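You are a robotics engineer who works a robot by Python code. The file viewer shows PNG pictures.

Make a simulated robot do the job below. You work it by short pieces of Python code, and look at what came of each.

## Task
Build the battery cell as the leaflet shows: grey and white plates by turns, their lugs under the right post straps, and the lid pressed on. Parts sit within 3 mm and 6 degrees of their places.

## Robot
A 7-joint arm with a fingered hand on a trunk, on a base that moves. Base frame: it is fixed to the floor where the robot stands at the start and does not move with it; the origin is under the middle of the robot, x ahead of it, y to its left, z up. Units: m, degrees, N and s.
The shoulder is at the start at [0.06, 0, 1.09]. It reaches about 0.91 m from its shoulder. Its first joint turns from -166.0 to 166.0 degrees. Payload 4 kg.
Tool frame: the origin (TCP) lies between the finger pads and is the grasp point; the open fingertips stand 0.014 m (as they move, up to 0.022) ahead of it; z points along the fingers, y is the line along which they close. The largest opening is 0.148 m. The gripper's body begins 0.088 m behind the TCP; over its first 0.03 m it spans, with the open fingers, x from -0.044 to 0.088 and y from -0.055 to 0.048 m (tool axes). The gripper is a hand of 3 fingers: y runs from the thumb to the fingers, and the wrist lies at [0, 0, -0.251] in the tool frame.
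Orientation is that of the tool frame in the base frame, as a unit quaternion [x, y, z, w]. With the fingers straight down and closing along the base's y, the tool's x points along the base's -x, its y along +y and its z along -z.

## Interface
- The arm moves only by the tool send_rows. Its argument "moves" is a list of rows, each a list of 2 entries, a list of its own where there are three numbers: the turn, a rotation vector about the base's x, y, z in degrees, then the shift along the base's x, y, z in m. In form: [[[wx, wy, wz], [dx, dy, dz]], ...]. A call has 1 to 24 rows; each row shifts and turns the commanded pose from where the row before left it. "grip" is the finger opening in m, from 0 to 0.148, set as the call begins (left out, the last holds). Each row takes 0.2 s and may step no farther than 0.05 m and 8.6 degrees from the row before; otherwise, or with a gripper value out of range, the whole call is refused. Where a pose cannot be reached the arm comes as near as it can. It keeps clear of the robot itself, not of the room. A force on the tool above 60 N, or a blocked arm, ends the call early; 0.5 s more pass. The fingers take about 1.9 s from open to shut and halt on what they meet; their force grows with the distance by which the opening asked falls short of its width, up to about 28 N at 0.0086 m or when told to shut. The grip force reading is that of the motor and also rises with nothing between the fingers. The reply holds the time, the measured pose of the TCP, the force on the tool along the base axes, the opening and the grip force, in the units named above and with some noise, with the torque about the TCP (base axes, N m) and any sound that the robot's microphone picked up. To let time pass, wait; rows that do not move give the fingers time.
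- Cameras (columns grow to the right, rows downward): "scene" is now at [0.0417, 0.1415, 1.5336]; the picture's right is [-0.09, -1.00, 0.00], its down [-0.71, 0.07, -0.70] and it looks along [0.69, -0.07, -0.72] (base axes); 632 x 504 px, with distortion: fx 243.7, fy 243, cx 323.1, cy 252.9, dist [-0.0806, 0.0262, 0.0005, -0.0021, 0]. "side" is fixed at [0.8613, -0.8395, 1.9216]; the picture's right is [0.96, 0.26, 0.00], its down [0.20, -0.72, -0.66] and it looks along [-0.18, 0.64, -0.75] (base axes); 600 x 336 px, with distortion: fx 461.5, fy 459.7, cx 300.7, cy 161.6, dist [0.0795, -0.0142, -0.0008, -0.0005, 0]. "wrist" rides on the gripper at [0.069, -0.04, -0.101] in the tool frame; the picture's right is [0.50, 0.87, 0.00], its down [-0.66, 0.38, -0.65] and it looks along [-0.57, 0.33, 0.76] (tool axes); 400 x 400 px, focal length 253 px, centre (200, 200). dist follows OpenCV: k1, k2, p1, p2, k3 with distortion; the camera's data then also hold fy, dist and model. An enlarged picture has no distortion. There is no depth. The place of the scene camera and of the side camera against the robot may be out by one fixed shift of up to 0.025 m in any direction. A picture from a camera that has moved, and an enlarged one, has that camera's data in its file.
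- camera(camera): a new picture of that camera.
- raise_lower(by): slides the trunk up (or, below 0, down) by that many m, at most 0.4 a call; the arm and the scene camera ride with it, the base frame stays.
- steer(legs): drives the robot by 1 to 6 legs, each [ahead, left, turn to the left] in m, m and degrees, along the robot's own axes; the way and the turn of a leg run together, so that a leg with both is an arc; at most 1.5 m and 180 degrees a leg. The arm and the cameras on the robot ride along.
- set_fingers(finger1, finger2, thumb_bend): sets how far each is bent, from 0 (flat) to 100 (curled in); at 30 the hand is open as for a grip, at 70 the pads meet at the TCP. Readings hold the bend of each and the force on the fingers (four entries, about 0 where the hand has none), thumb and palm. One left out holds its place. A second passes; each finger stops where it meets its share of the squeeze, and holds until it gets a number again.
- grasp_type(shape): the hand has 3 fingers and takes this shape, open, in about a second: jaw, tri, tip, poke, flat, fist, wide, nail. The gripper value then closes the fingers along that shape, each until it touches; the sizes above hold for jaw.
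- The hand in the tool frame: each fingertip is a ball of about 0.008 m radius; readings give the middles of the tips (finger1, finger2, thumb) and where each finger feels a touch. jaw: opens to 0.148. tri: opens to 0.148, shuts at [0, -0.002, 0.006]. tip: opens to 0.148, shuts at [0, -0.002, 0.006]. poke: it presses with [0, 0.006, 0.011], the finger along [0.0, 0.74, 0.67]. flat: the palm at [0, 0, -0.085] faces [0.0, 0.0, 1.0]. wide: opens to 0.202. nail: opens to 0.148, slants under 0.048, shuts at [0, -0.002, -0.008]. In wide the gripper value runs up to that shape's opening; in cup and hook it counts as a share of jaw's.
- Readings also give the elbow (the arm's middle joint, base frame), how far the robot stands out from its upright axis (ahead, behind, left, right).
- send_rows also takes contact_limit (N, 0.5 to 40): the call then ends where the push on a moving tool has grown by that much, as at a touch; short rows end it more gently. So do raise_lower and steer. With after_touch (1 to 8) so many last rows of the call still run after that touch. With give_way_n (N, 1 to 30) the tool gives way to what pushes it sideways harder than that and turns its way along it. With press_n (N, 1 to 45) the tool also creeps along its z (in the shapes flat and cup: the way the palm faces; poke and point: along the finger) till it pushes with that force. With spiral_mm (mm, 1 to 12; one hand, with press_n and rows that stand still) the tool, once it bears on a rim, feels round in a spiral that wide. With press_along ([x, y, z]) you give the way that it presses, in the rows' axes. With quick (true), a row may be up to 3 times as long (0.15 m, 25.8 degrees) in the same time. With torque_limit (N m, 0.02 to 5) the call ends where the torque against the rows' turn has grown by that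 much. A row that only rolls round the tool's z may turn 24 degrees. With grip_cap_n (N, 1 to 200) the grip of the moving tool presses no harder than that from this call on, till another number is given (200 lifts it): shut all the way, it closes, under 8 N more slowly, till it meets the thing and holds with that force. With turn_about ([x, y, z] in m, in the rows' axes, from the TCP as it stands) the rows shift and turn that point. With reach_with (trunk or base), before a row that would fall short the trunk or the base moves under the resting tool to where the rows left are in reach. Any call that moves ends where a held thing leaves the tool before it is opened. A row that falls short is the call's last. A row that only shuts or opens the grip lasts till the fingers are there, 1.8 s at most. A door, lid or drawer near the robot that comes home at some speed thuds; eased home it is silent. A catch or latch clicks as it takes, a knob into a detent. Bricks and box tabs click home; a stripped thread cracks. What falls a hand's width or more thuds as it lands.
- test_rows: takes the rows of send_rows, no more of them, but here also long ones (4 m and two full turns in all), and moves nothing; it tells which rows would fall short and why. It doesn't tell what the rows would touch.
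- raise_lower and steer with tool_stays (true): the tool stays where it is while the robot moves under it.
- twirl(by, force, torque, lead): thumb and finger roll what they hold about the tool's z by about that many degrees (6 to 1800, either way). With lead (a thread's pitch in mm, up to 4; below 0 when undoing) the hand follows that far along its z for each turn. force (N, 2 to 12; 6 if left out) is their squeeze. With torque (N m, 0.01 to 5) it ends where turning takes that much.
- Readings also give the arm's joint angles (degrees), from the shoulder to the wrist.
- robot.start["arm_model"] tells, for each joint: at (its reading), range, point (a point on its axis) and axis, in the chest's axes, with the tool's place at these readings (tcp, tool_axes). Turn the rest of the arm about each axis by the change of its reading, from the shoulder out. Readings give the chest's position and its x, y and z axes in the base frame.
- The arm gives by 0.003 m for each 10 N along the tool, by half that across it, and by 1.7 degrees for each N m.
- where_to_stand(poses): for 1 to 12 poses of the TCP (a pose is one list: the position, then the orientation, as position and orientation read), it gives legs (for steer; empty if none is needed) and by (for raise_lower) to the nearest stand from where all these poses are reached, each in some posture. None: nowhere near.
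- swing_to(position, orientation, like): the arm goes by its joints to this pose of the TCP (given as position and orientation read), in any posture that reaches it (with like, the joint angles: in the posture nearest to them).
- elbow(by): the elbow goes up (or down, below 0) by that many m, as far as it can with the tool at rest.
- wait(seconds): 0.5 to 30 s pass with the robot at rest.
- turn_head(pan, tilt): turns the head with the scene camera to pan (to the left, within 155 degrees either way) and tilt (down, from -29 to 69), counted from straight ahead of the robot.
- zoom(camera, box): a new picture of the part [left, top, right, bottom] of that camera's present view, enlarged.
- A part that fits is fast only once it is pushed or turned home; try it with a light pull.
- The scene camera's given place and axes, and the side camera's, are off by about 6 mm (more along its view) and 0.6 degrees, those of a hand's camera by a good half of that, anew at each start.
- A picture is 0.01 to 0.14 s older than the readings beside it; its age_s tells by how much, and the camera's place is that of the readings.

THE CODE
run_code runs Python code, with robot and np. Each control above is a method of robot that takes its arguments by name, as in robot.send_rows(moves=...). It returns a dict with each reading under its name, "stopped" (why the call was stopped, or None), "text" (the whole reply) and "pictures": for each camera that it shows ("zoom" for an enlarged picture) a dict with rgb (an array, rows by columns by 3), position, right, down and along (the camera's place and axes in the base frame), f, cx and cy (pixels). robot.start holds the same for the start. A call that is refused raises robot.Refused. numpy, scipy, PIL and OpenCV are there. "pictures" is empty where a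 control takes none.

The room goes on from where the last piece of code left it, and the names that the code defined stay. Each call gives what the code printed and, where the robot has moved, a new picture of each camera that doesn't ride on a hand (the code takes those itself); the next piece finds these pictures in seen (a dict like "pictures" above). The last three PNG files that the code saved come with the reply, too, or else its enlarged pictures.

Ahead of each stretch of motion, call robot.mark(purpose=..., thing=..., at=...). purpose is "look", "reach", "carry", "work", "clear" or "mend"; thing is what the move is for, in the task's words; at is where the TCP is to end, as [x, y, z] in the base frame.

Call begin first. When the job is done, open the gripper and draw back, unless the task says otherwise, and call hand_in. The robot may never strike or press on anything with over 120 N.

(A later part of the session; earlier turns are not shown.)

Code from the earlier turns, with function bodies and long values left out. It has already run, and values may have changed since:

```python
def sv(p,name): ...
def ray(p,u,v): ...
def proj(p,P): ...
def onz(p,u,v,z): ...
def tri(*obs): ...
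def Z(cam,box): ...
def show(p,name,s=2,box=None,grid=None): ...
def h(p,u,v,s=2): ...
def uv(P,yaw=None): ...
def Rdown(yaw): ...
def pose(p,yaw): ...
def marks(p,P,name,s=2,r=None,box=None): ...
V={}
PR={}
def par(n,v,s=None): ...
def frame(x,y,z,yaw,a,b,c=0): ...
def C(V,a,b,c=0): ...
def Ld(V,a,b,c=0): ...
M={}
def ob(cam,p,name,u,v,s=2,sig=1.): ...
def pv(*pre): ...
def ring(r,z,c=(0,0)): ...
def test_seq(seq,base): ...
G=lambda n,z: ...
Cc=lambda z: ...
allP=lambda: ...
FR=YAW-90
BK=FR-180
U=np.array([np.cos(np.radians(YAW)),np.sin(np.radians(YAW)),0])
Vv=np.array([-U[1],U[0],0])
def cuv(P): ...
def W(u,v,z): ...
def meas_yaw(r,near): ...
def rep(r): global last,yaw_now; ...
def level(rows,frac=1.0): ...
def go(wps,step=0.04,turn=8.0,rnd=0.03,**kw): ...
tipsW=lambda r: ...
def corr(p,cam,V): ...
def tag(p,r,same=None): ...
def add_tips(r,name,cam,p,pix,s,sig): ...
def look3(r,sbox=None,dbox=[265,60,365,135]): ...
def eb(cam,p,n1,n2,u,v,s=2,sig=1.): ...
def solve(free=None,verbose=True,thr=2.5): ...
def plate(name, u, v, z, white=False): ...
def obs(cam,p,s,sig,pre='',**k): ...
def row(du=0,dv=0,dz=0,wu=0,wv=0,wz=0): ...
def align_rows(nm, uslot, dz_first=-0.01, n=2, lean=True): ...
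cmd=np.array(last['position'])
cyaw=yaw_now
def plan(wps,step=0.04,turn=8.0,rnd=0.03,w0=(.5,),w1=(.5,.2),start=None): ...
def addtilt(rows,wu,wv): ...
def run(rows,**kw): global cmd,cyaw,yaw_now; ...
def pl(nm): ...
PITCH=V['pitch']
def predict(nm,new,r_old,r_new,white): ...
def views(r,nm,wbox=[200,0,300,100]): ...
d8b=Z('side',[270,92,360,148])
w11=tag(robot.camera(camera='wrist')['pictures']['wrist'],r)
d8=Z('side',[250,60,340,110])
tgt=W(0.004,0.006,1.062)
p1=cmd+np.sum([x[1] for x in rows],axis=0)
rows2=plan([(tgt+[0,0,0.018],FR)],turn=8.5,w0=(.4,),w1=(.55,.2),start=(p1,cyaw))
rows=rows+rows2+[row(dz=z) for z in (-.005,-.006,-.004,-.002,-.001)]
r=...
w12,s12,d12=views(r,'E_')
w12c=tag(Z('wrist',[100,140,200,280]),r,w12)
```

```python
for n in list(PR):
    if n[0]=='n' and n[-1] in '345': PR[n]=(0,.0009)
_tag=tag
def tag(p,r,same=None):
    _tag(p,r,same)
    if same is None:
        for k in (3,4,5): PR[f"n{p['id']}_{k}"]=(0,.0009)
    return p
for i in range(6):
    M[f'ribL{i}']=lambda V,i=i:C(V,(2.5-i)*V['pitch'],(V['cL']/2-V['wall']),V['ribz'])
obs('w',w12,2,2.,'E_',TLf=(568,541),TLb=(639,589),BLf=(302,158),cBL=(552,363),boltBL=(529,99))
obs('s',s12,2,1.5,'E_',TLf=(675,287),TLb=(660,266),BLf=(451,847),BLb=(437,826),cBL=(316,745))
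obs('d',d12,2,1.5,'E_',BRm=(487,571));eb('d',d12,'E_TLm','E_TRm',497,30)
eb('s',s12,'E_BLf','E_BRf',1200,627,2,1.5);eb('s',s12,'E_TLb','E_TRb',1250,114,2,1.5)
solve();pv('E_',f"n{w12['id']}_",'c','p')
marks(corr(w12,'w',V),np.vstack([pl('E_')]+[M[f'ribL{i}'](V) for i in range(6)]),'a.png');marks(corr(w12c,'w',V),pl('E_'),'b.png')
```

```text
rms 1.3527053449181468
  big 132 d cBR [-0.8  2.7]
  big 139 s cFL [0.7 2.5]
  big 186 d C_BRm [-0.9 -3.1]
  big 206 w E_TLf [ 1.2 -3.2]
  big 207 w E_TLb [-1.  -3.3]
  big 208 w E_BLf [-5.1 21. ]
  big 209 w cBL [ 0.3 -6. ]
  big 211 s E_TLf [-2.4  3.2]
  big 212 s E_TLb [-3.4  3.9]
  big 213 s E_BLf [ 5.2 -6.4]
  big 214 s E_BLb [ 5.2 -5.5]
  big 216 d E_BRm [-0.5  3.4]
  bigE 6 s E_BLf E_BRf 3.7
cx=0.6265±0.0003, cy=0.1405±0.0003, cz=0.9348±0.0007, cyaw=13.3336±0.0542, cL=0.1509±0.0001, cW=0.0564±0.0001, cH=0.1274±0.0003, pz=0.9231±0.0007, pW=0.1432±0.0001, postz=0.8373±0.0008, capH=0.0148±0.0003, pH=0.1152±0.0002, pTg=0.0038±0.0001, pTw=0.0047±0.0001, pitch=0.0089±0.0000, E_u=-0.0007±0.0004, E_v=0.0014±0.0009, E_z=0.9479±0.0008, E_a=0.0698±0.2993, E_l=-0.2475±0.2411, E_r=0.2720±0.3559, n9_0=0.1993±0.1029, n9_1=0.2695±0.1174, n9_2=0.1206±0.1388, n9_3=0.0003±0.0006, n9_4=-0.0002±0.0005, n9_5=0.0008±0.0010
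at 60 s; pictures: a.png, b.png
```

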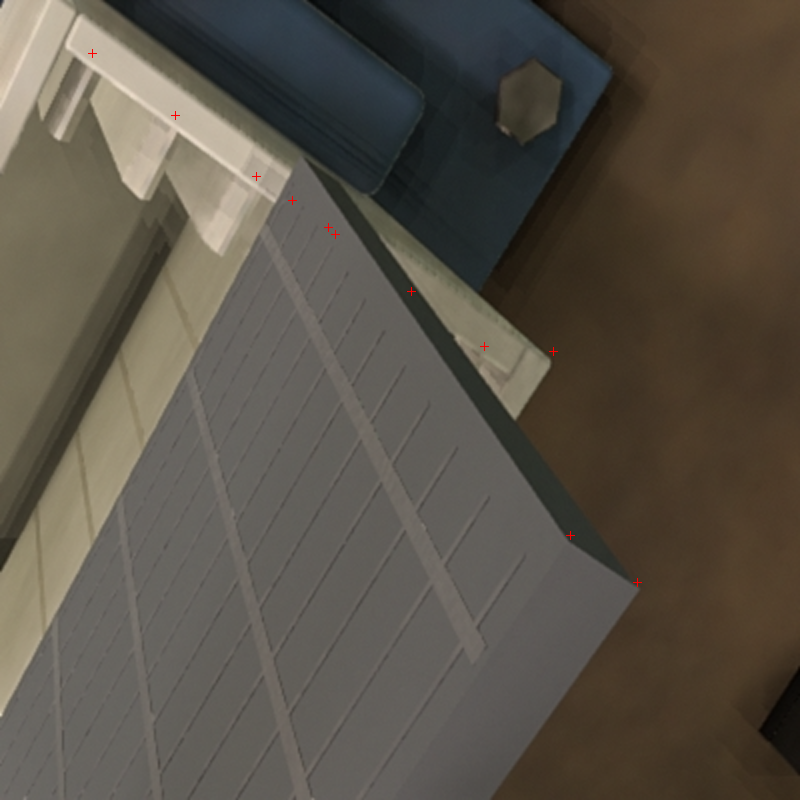

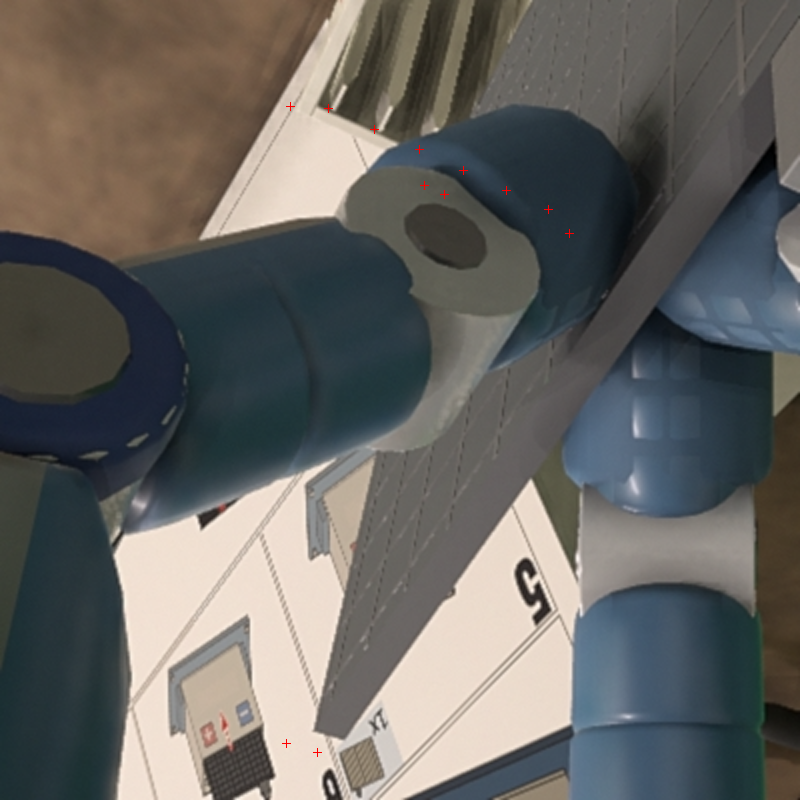

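```python
obs('w',w12c,2,2.,'E_',TRf=(314,730),TRb=(341,739))
for k in range(4): solve(['E_',f"n{w12['id']}_"],verbose=(k==3))
pv('E_',f"n{w12['id']}_")
w12n=Z('wrist',[200,0,300,100]);print(w12n['position'],w12['position'],w12['age_s'],w12n['age_s'],w12n['along'],w12['along'])
marks(corr(w12,'w',V),np.vstack([pl('E_')]+[M[f'ribL{i}'](V) for i in range(6)]),'a.png');show(w12n,'b.png')
s12n=Z('scene',[378,238,438,286]);marks(corr(s12n,'s',V),pl('E_'),'c.png')
```

```text
rms 0.7198737910616879
  big 132 d cBR [-0.8  2.7]
  big 139 s cFL [0.7 2.5]
  big 186 d C_BRm [-0.9 -3.1]
E_u=-0.0018±0.0002, E_v=0.0050±0.0002, E_z=0.9483±0.0002, E_a=0.9962±0.0824, E_l=0.2551±0.0822, E_r=1.6677±0.0783, n9_0=0.1531±0.0601, n9_1=0.1439±0.0661, n9_2=-0.0465±0.0848, n9_3=-0.0011±0.0002, n9_4=0.0003±0.0002, n9_5=0.0021±0.0003
[0.5745 0.2052 1.1601] [0.5745 0.2052 1.1601] 0.117 0.117 [ 0.4535 -0.4766 -0.753 ] [ 0.4535 -0.4766 -0.753 ]
at 60 s; pictures: a.png, b.png, c.png
```

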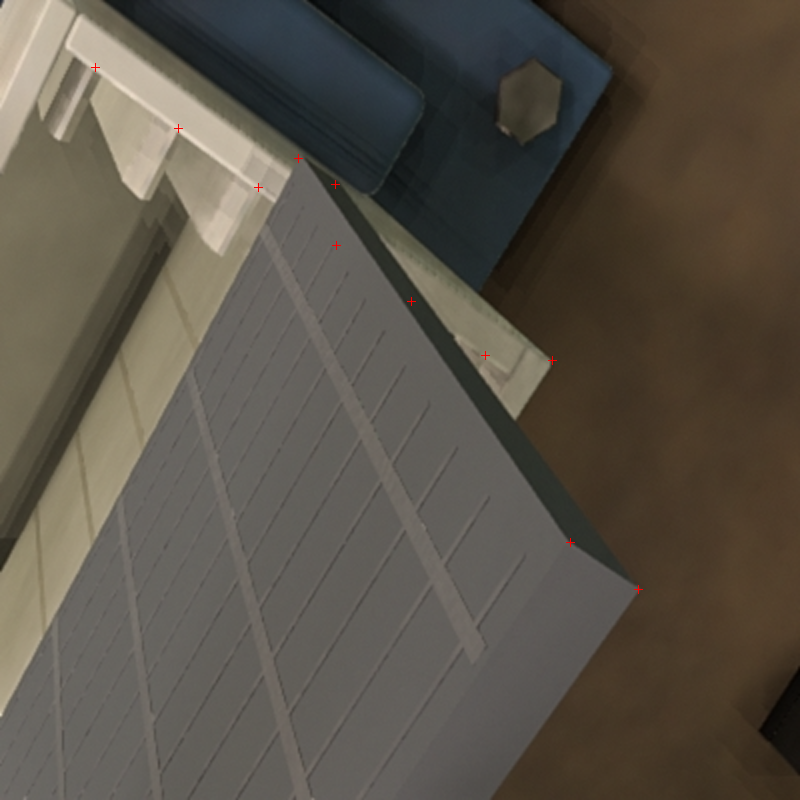

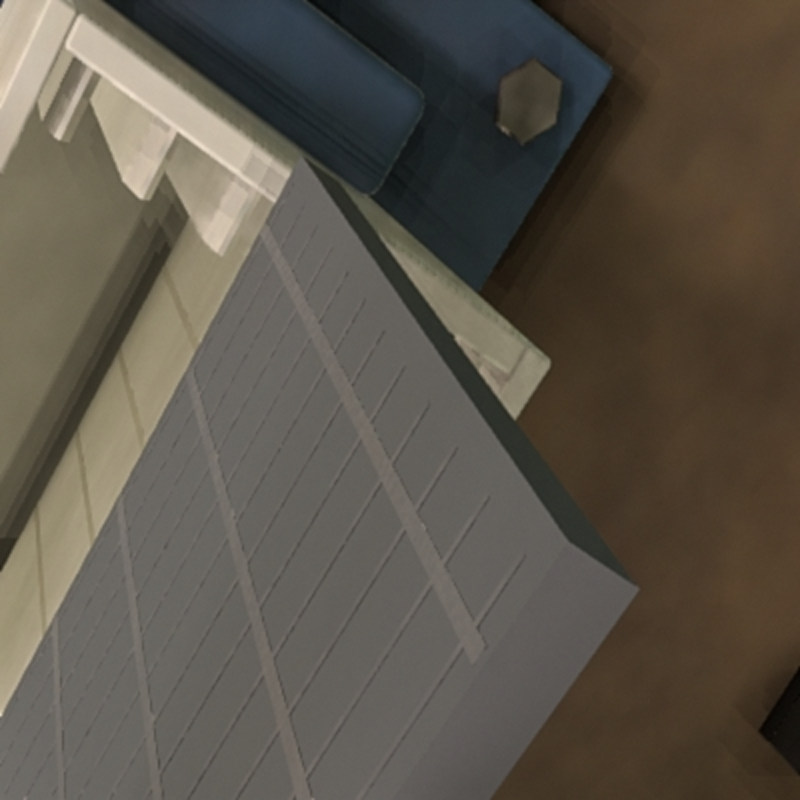

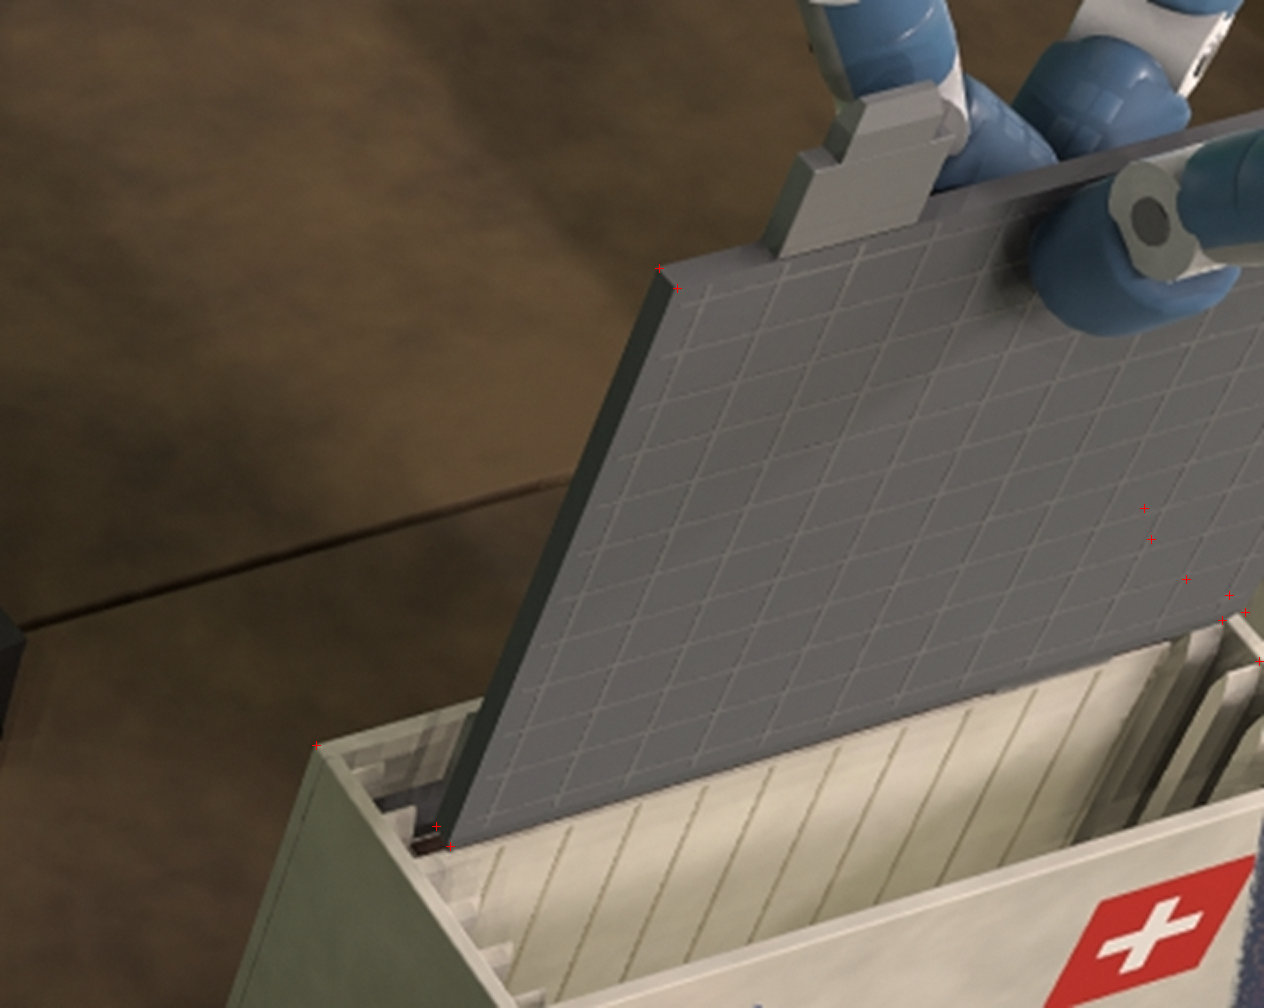

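```python
def fit(nm,w):
    fr=[nm,f"n{w['id']}_"]
    for k in range(4): solve(fr,verbose=(k==3),thr=3.3)
    pv(*fr)
rows=align_rows('E_',0.0,-0.0065,n=3)+[row(dz=-0.002),row(dz=-0.001)]
r=run(rows,contact_limit=3)
plate('F_',0,0,V['E_z']-0.0095)
w13,s13,d13=views(r,'F_')
```

```text
corr 0.001371755335134771 -0.0017868570935025774 -1.6677393063536456 -0.2550978422426099 -0.9961542776794702
t=61.7 stop=None uvz=[0.0028 0.0043 1.0511] yaw-FR=-0.75 tilt(u,v)=0.17,-1.90 F(u,v,z)=0.3,0.0,-2.8 M=[0.01, 0.0, 0.04] gap=0.0058 gf=20.2
  tips [[0.0045, 0.0031, 0.0051], [-0.0042, 0.0033, 0.0049], [-0.0003, -0.0123, 0.0045]] ff [0.1, 0.0, 0.1, 0.1, 16.8, 0.0] j [10.8, 23.4, -16.9, 89.0, 5.6, 67.4, -41.2] trunk [-0.525, 0.065]
  >> touch: [-, -, [-0.0006, -0.0074, 0.0048]]
  cmd [0.0054 0.0042 1.0525] err [-0.0025  0.0001 -0.0014]
at 62 s; pictures: scene, side, a.png, b.png, c.png
```

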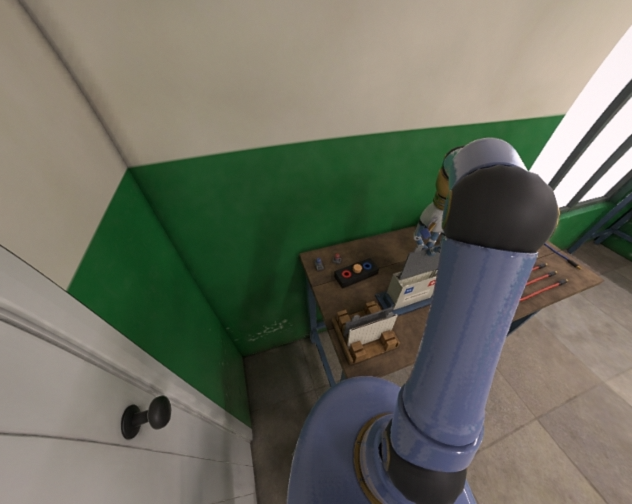

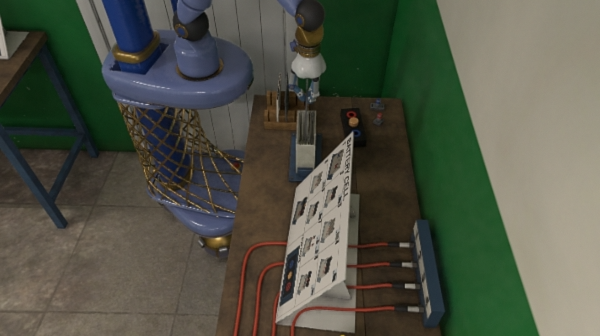

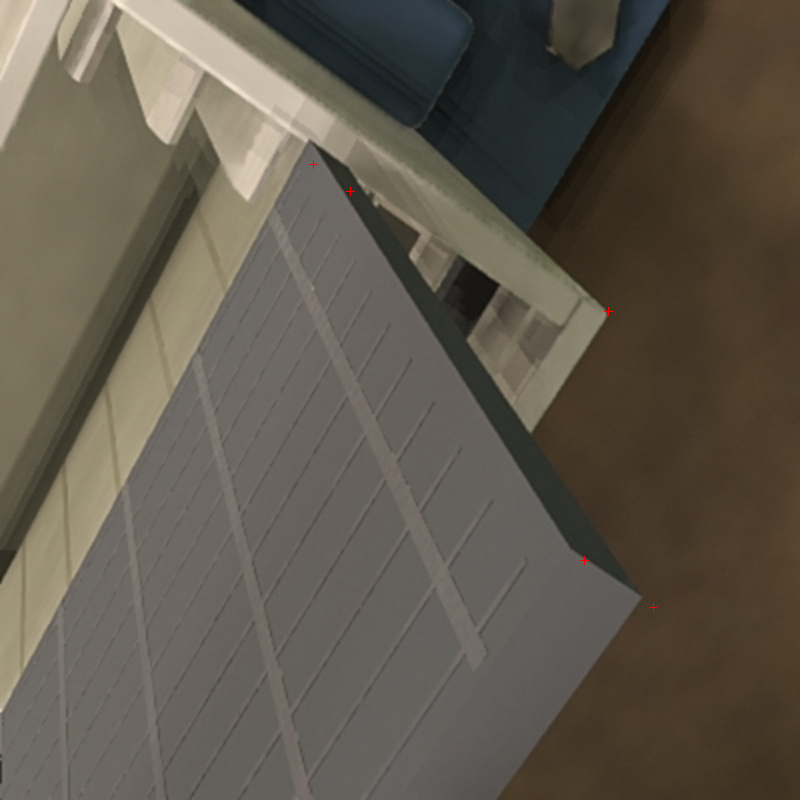

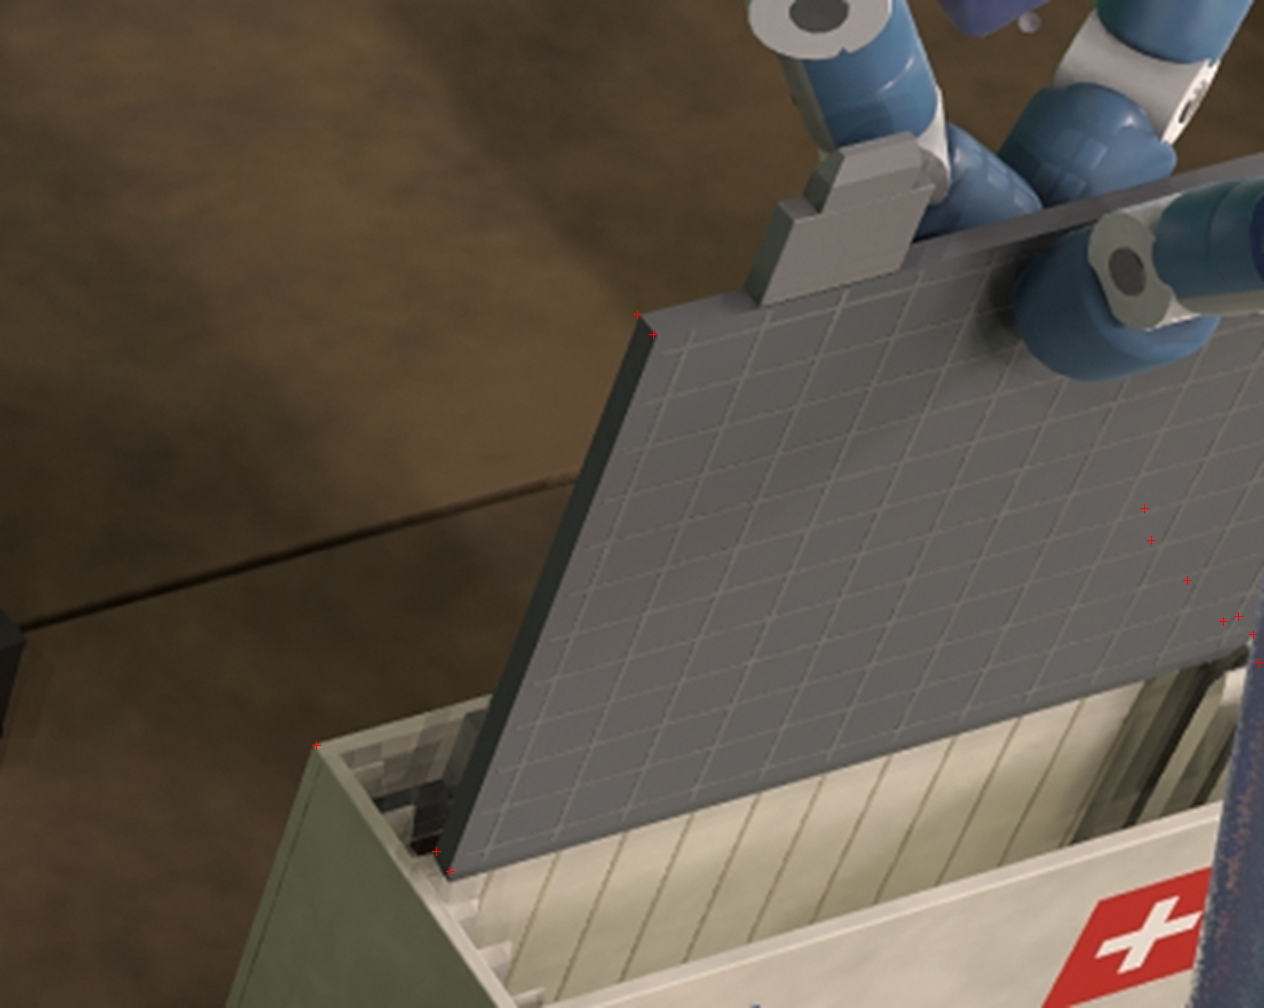

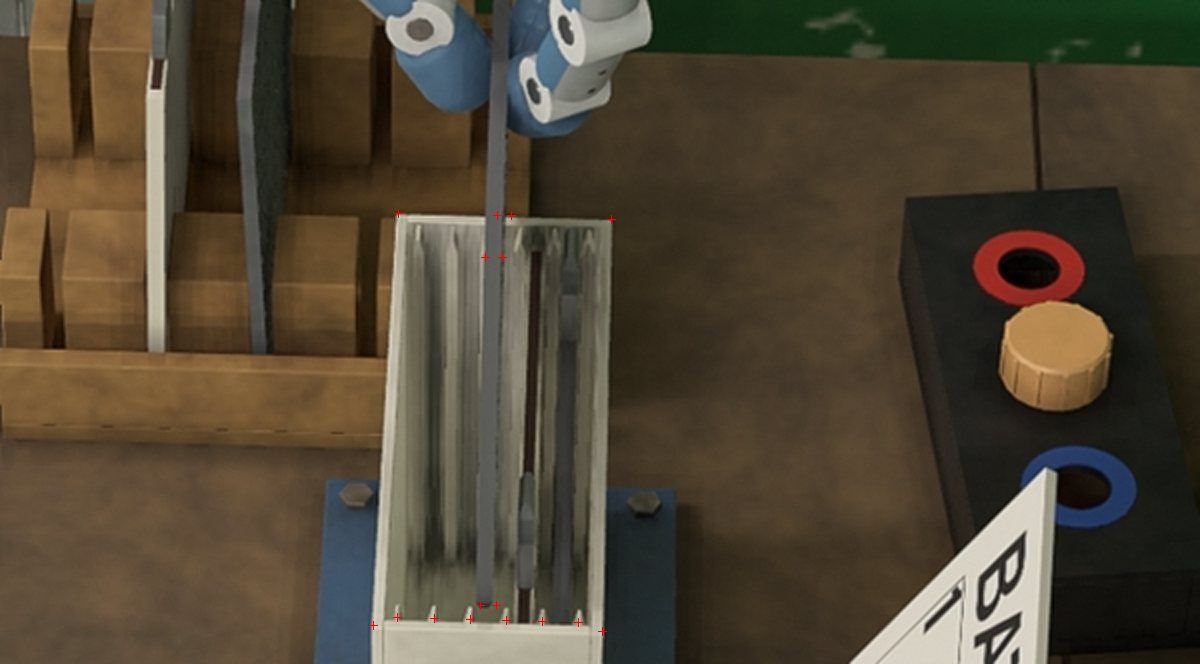

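```python
obs('w',w13,2,2.,'F_',TLf=(571,548),TLb=(642,597),BLf=(310,141),cBL=(608,315),ribL4=(203,67),ribL3=(286,130))
obs('s',s13,2,1.5,'F_',TLf=(656,334),TLb=(641,313),BLf=(450,880),BLb=(436,859))
obs('d',d13,2,1.5,'F_',BRm=(485,607));eb('d',d13,'F_TLm','F_TRm',500,30)
eb('s',s13,'F_BLf','F_BRf',1100,690,2,1.5);eb('s',s13,'F_TLb','F_TRb',1250,156,2,1.5)
fit('F_',w13)
for n in ['TLm','TRm','BLm','BRm']: print(n,cuv(M['F_'+n](V)))
```

```text
rms 0.7237936103285127
F_u=-0.0014±0.0002, F_v=0.0013±0.0001, F_z=0.9385±0.0003, F_a=0.0908±0.1091, F_l=0.4139±0.0888, F_r=0.6296±0.0897, n10_0=0.0829±0.0741, n10_1=0.1522±0.0898, n10_2=0.0254±0.1102, n10_3=0.0002±0.0003, n10_4=-0.0000±0.0001, n10_5=0.0002±0.0007
TLm [-0.0006  0.0716  1.0545]
TRm [-0.0004 -0.0716  1.0529]
BLm [-0.0015  0.0728  0.9393]
BRm [-0.0013 -0.0703  0.9377]
at 62 s; pictures: none, as the robot has not moved
```

```python
r=run([row(0.0004,-0.0007,-0.0003),row(0.0004,-0.0006,-0.0007)]+[row(dz=-0.002)]*6,contact_limit=3.5)
if not r['stopped']:
    dz=0.944-cmd[2];n=19
    r=run([row(0,0.0008/n,dz/n) for _ in range(n)],contact_limit=4)
d7=Z('side',[270,92,360,148]);show(d7,'a.png')
s7=Z('scene',[378,248,438,296]);show(s7,'b.png')
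```

```text
t=63.6 stop=None uvz=[0.0049 0.0024 1.0383] yaw-FR=-0.75 tilt(u,v)=0.17,-1.90 F(u,v,z)=-0.3,0.5,-2.6 M=[-0.02, -0.04, 0.03] gap=0.0058 gf=19.8
  tips [[0.0045, 0.0031, 0.0051], [-0.0042, 0.0033, 0.0049], [-0.0003, -0.0123, 0.0045]] ff [0.1, 0.1, 0.0, 0.0, 16.6, 0.0] j [11.0, 24.3, -16.8, 89.9, 5.9, 65.5, -41.5] trunk [-0.525, 0.065]
  >> touch: [-, -, [-0.0001, -0.0071, 0.0047]]
  cmd [0.0062 0.0029 1.0395] err [-0.0013 -0.0005 -0.0012]
t=67.9 stop=None uvz=[0.003  0.0028 0.9448] yaw-FR=-0.75 tilt(u,v)=0.17,-1.90 F(u,v,z)=-0.1,0.2,-2.9 M=[-0.01, -0.03, -0.02] gap=0.0057 gf=20.5
  tips [[0.0045, 0.0031, 0.0051], [-0.0042, 0.0033, 0.0049], [-0.0003, -0.0123, 0.0045]] ff [0.0, 0.0, 0.1, 0.0, 16.9, 0.1] j [10.6, 30.9, -17.0, 97.8, 9.2, 51.5, -43.7] trunk [-0.525, 0.065]
  >> touch: [-, -, [-0.0005, -0.0071, 0.0053]]
  cmd [0.0062 0.0037 0.944 ] err [-0.0032 -0.0009  0.0008]
at 68 s; pictures: scene, side, a.png, b.png
```

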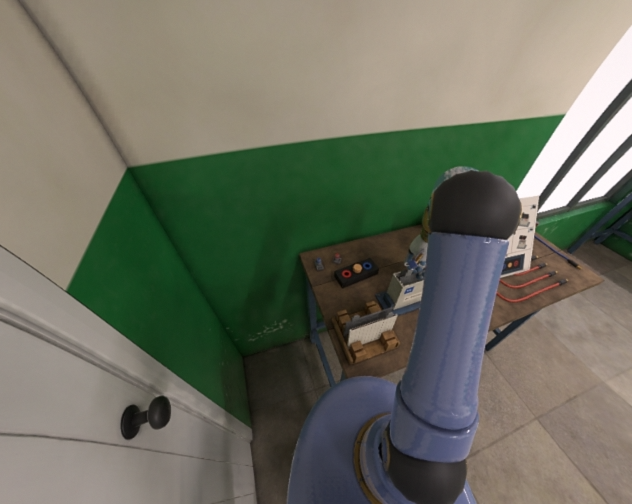

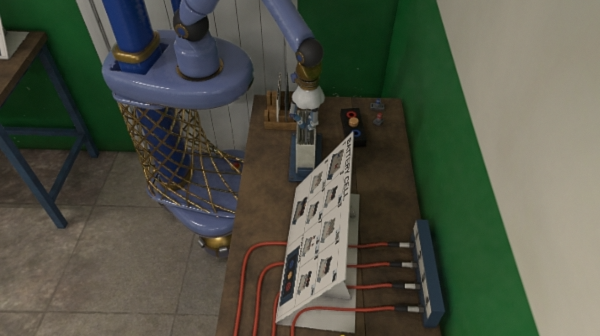

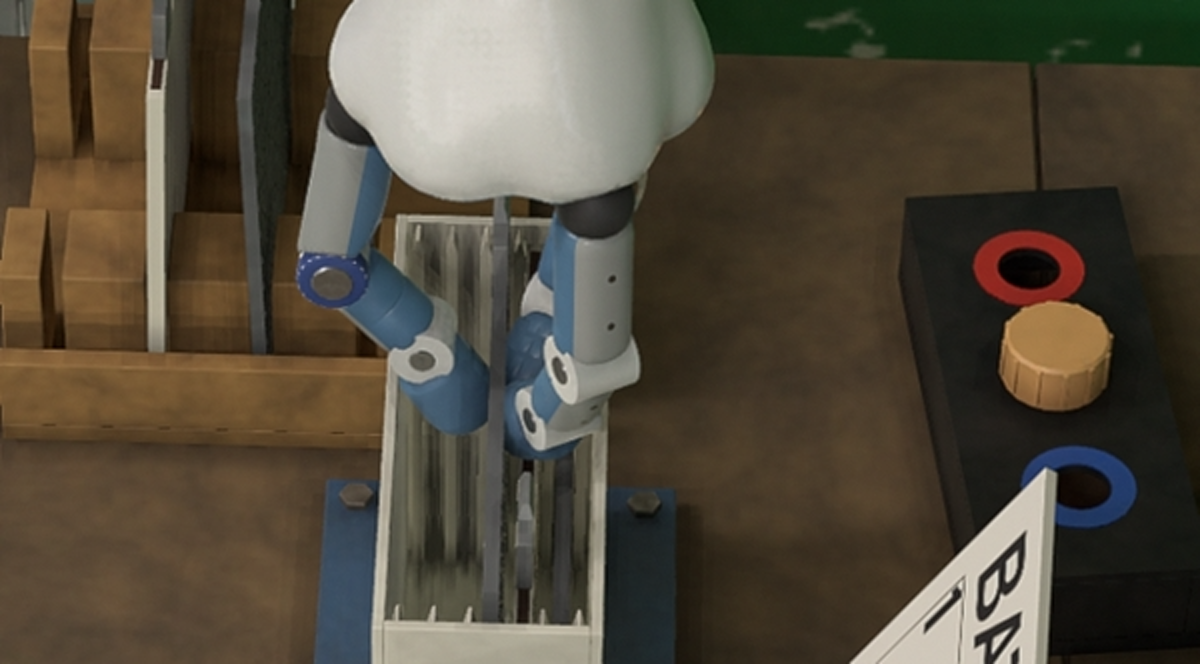

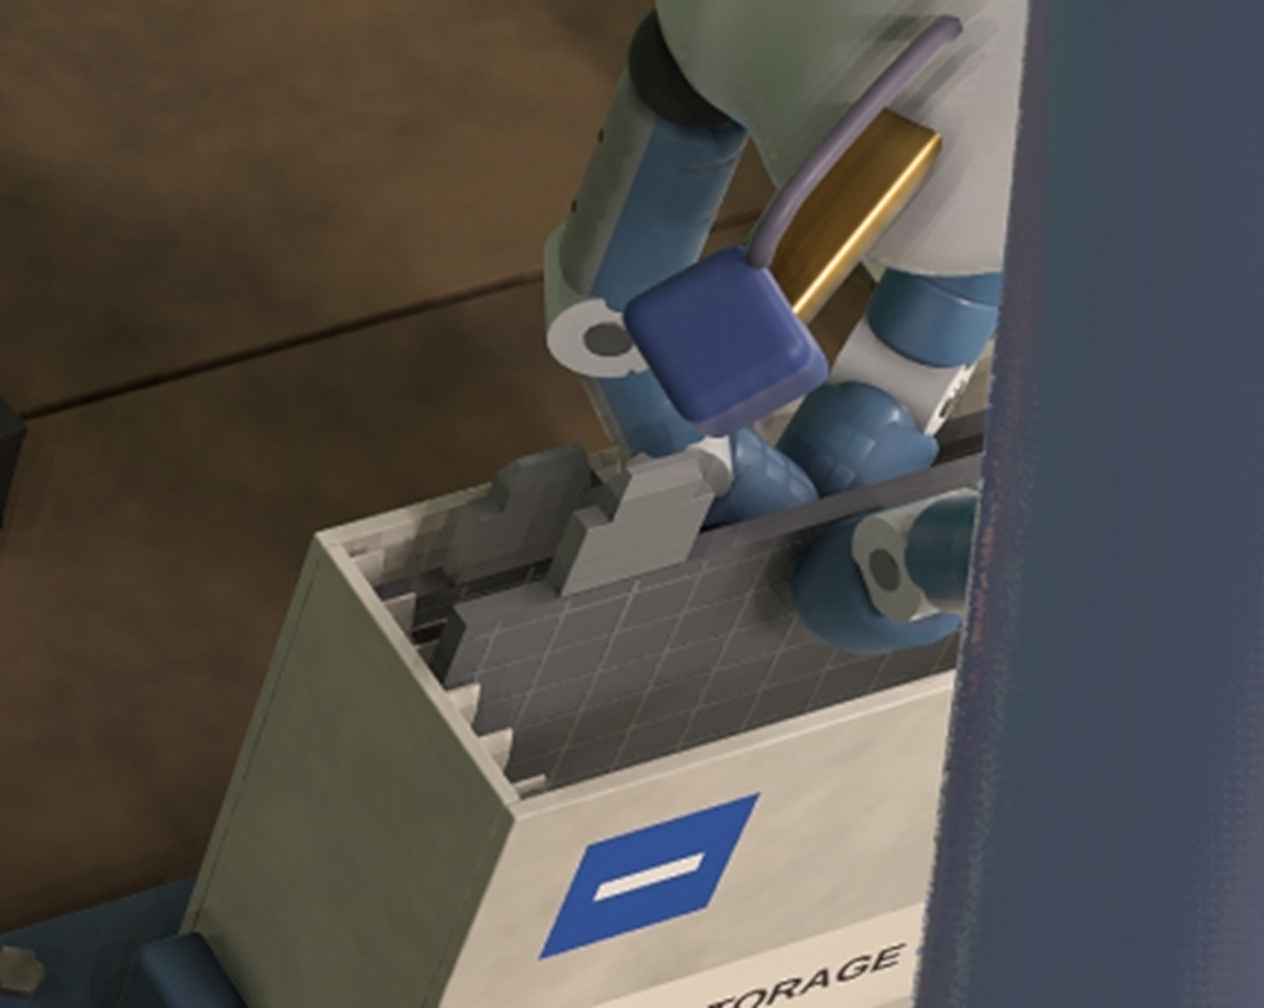

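```python
robot.mark(purpose='clear',thing='grey plate',at=list(map(float,cmd)))
r=run([row()],grip=0.016)
tgt=W(-0.0971+0.0028,V['W2v']-0.002,0.950)
robot.mark(purpose='reach',thing='white plate',at=list(map(float,tgt-[0,0,0.03])))
rows=addtilt(plan([(np.r_[cmd[:2],0.995],FR),(tgt+[0,0,.045],FR),(tgt,FR)],rnd=0.025,w1=(.6,.3,.12,.05)),1.75,0.15)
r=run(rows)
d8=Z('side',[250,60,340,110]);marks(corr(d8,'d',V),np.vstack([tipsW(r)]),'a.png')
d8b=Z('side',[270,92,360,148]);show(d8b,'b.png')
```

```text
t=69.2 stop=None uvz=[0.003  0.0025 0.9449] yaw-FR=-0.84 tilt(u,v)=0.24,-1.99 F(u,v,z)=-0.5,-3.0,2.4 M=[0.08, -0.01, -0.01] gap=0.0159 gf=0.2
  tips [[0.0117, 0.0063, 0.0047], [-0.014, 0.0078, 0.0056], [-0.0006, -0.0147, 0.0056]] ff [3.5, 0.1, 0.1, 0.1, 0.0, 0.0] j [10.8, 30.9, -17.0, 97.7, 9.3, 51.6, -43.8] trunk [-0.525, 0.065]
  >> touch: [[0.0323, 0.0156, -0.0031], -, -]
  cmd [0.0062 0.0037 0.944 ] err [-0.0032 -0.0012  0.0009]
t=71.7 stop=None uvz=[-0.0966  0.2009  0.9496] yaw-FR=0.14 tilt(u,v)=-0.02,-0.16 F(u,v,z)=-0.7,0.3,-0.1 M=[-0.01, 0.04, 0.0] gap=0.0154 gf=0.0
  tips [[0.0141, 0.0078, 0.0055], [-0.014, 0.0075, 0.006], [0.0002, -0.0169, 0.0056]] ff [0.1, 0.0, 0.1, 0.0, 0.1, 0.0] j [-6.0, 4.1, -11.6, 135.5, 1.0, 40.3, -20.1] trunk [-0.525, 0.065]
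  cmd [-0.0943  0.203   0.95  ] err [-0.0023 -0.0021 -0.0004]
at 72 s; pictures: scene, side, a.png, b.png
```

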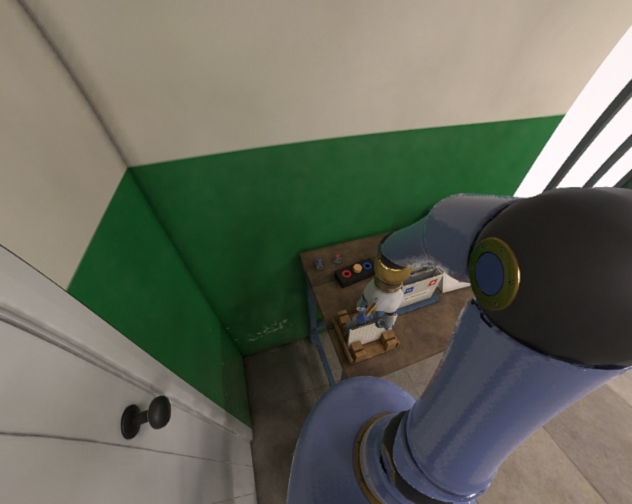

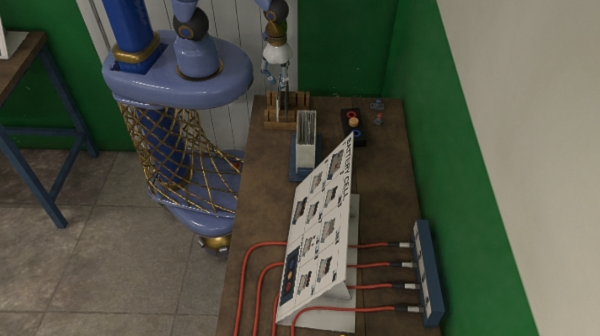

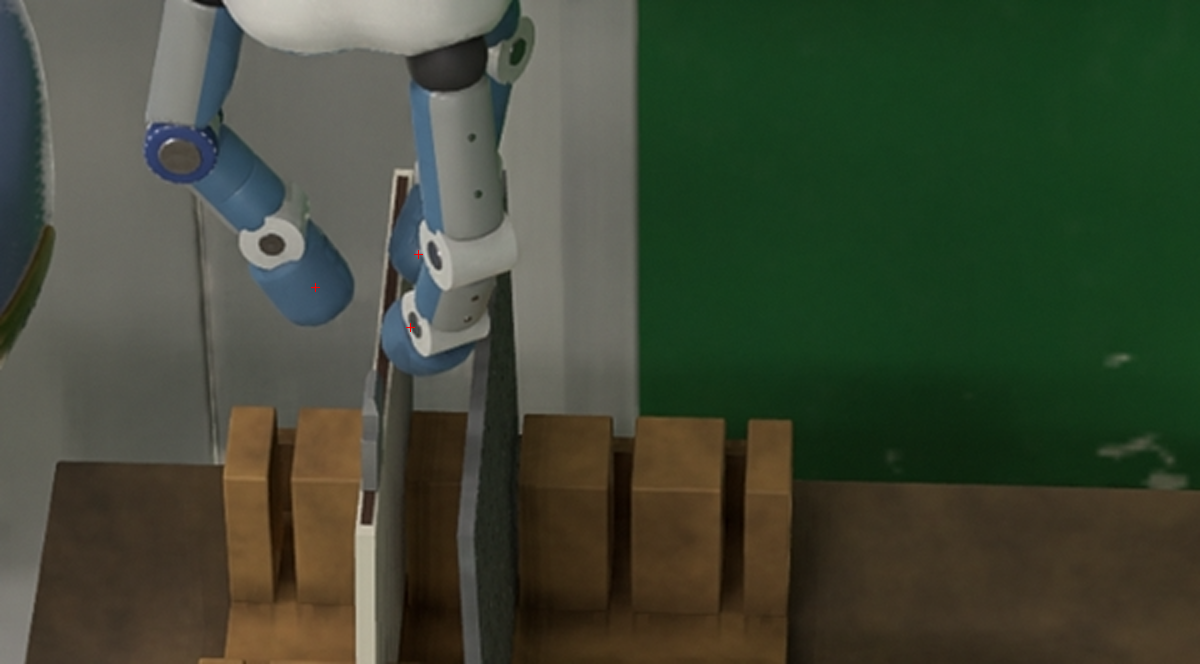

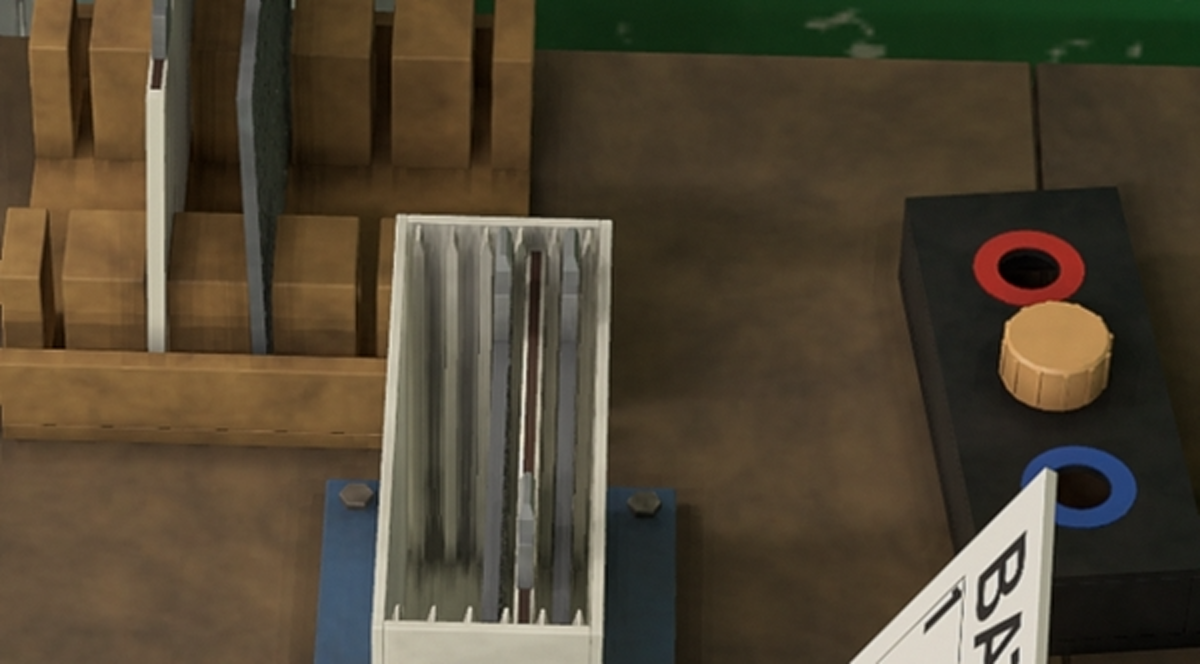

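```python
rows=[row(0.0013,0.0006,-0.006),row(0.0009,0.0004,-0.008),row(dz=-0.006),row(dz=-0.005),row(dz=-0.003),row(dz=-0.0015)]
r=run(rows,contact_limit=4)
if not r['stopped']:
    r=run([row()],grip=0.0,grip_cap_n=20)
d8=Z('side',[250,60,340,110]);marks(corr(d8,'d',V),np.vstack([tipsW(r)]),'a.png')
```

```text
t=73.6 stop=None uvz=[-0.0944  0.203   0.9205] yaw-FR=0.30 tilt(u,v)=0.07,-0.09 F(u,v,z)=-0.9,-0.8,1.1 M=[0.04, -0.04, 0.06] gap=0.0156 gf=0.0
  tips [[0.0141, 0.0078, 0.0055], [-0.014, 0.0075, 0.006], [0.0002, -0.0169, 0.0056]] ff [1.6, 0.0, 0.1, 0.0, 0.1, 0.1] j [-5.4, 8.8, -11.1, 137.1, 2.9, 34.1, -21.7] trunk [-0.525, 0.065]
  >> touch: [[0.0391, 0.0282, -0.0246], -, -]
  cmd [-0.0921  0.204   0.9205] err [-0.0024 -0.001   0.    ]
t=75.3 stop=None uvz=[-0.0945  0.2033  0.9205] yaw-FR=0.21 tilt(u,v)=-0.02,-0.16 F(u,v,z)=-0.8,-0.6,1.4 M=[-0.02, -0.01, 0.01] gap=0.0055 gf=19.8
  tips [[0.005, 0.0045, 0.0048], [-0.0054, 0.0039, 0.005], [-0.0008, -0.0112, 0.0051]] ff [0.0, 0.0, 0.0, 0.0, 17.5, 0.0] j [-5.6, 8.8, -11.1, 137.1, 2.7, 34.2, -21.4] trunk [-0.525, 0.065]
  >> touch: [-, -, [0.0004, -0.0068, 0.0056]]
  cmd [-0.0921  0.204   0.9205] err [-0.0024 -0.0007  0.    ]
at 75 s; pictures: scene, side, a.png
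```

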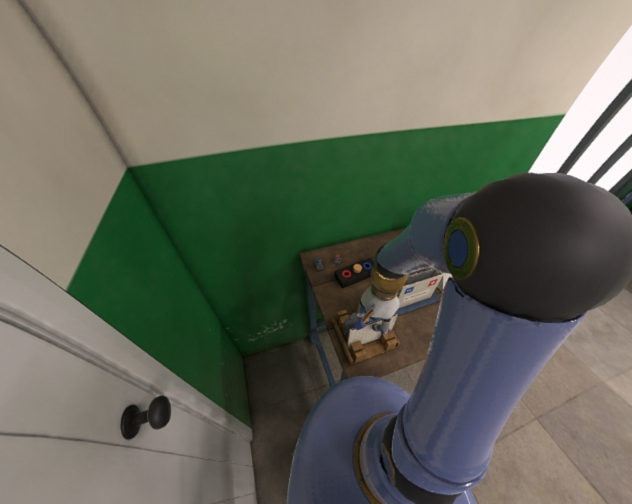

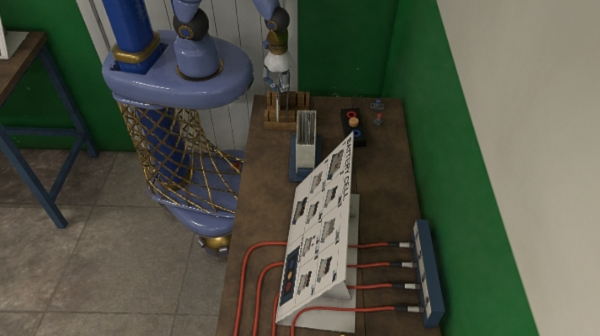

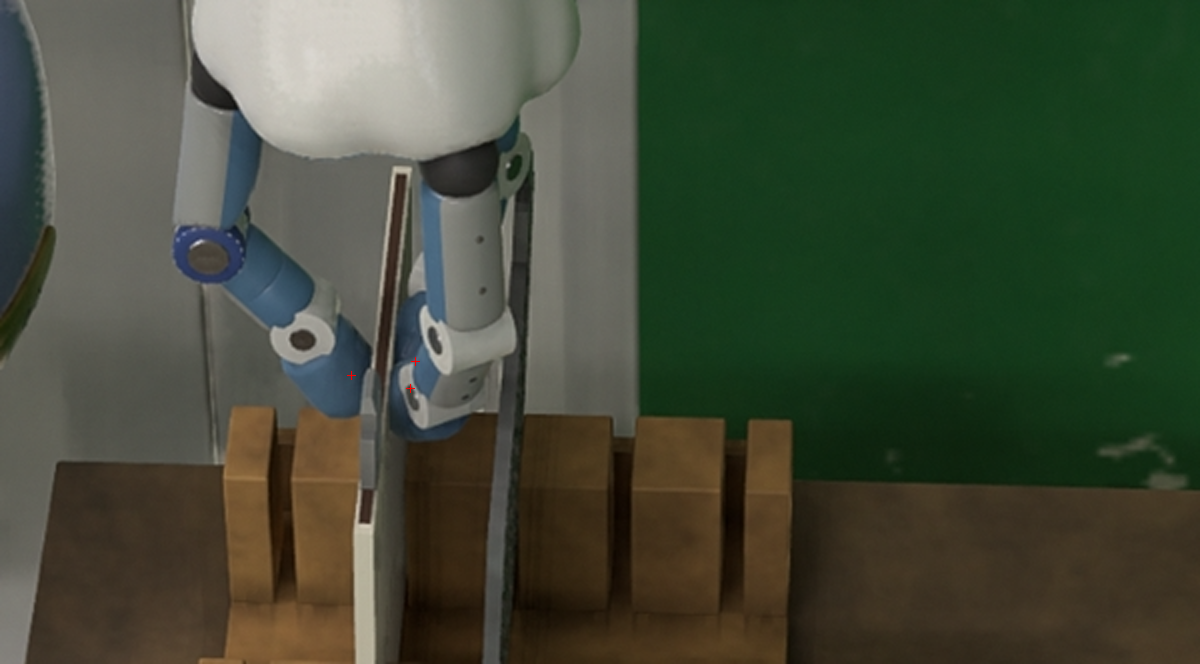

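```python
cmd=cmd-0.0024*U-0.0008*Vv
tgt=W(-PITCH+0.0036,-0.0008,1.060)
robot.mark(purpose='carry',thing='white plate',at=list(map(float,W(-PITCH+0.0036,-0.0008,0.948))))
rows=[row(0,0,z) for z in (0.004,0.008,0.014,0.02)]
p1=cmd+np.sum([x[1] for x in rows],axis=0)
rows+=plan([(np.r_[p1[:2],1.085],FR),(tgt+[0,0,0.022],FR),(tgt,FR)],step=0.032,rnd=0.02,w0=(.8,),w1=(.6,.35,.2,.1,.04),start=(p1,cyaw))
print(len(rows))
r=run(rows)
plate('H_',-PITCH,0,0.947,True)
w14,s14,d14=views(r,'H_')
w14c=tag(Z('wrist',[100,140,200,280]),r,w14)
```

```text
19
t=79.4 stop=None uvz=[-0.0034 -0.      1.0601] yaw-FR=0.14 tilt(u,v)=-0.07,0.09 F(u,v,z)=0.4,0.3,-3.2 M=[0.01, -0.06, -0.01] gap=0.0056 gf=20.3
  tips [[0.005, 0.0045, 0.0048], [-0.0054, 0.0039, 0.005], [-0.0008, -0.0112, 0.0051]] ff [0.0, 0.0, 0.1, 0.0, 16.9, 0.0] j [10.4, 23.7, -19.9, 87.1, 8.3, 70.8, -45.3] trunk [-0.525, 0.065]
  >> touch: [-, -, [0.0002, -0.0064, 0.0055]]
  cmd [-0.0053 -0.0008  1.06  ] err [0.0019 0.0008 0.0001]
at 79 s; pictures: scene, side, a.png, b.png, c.png
```

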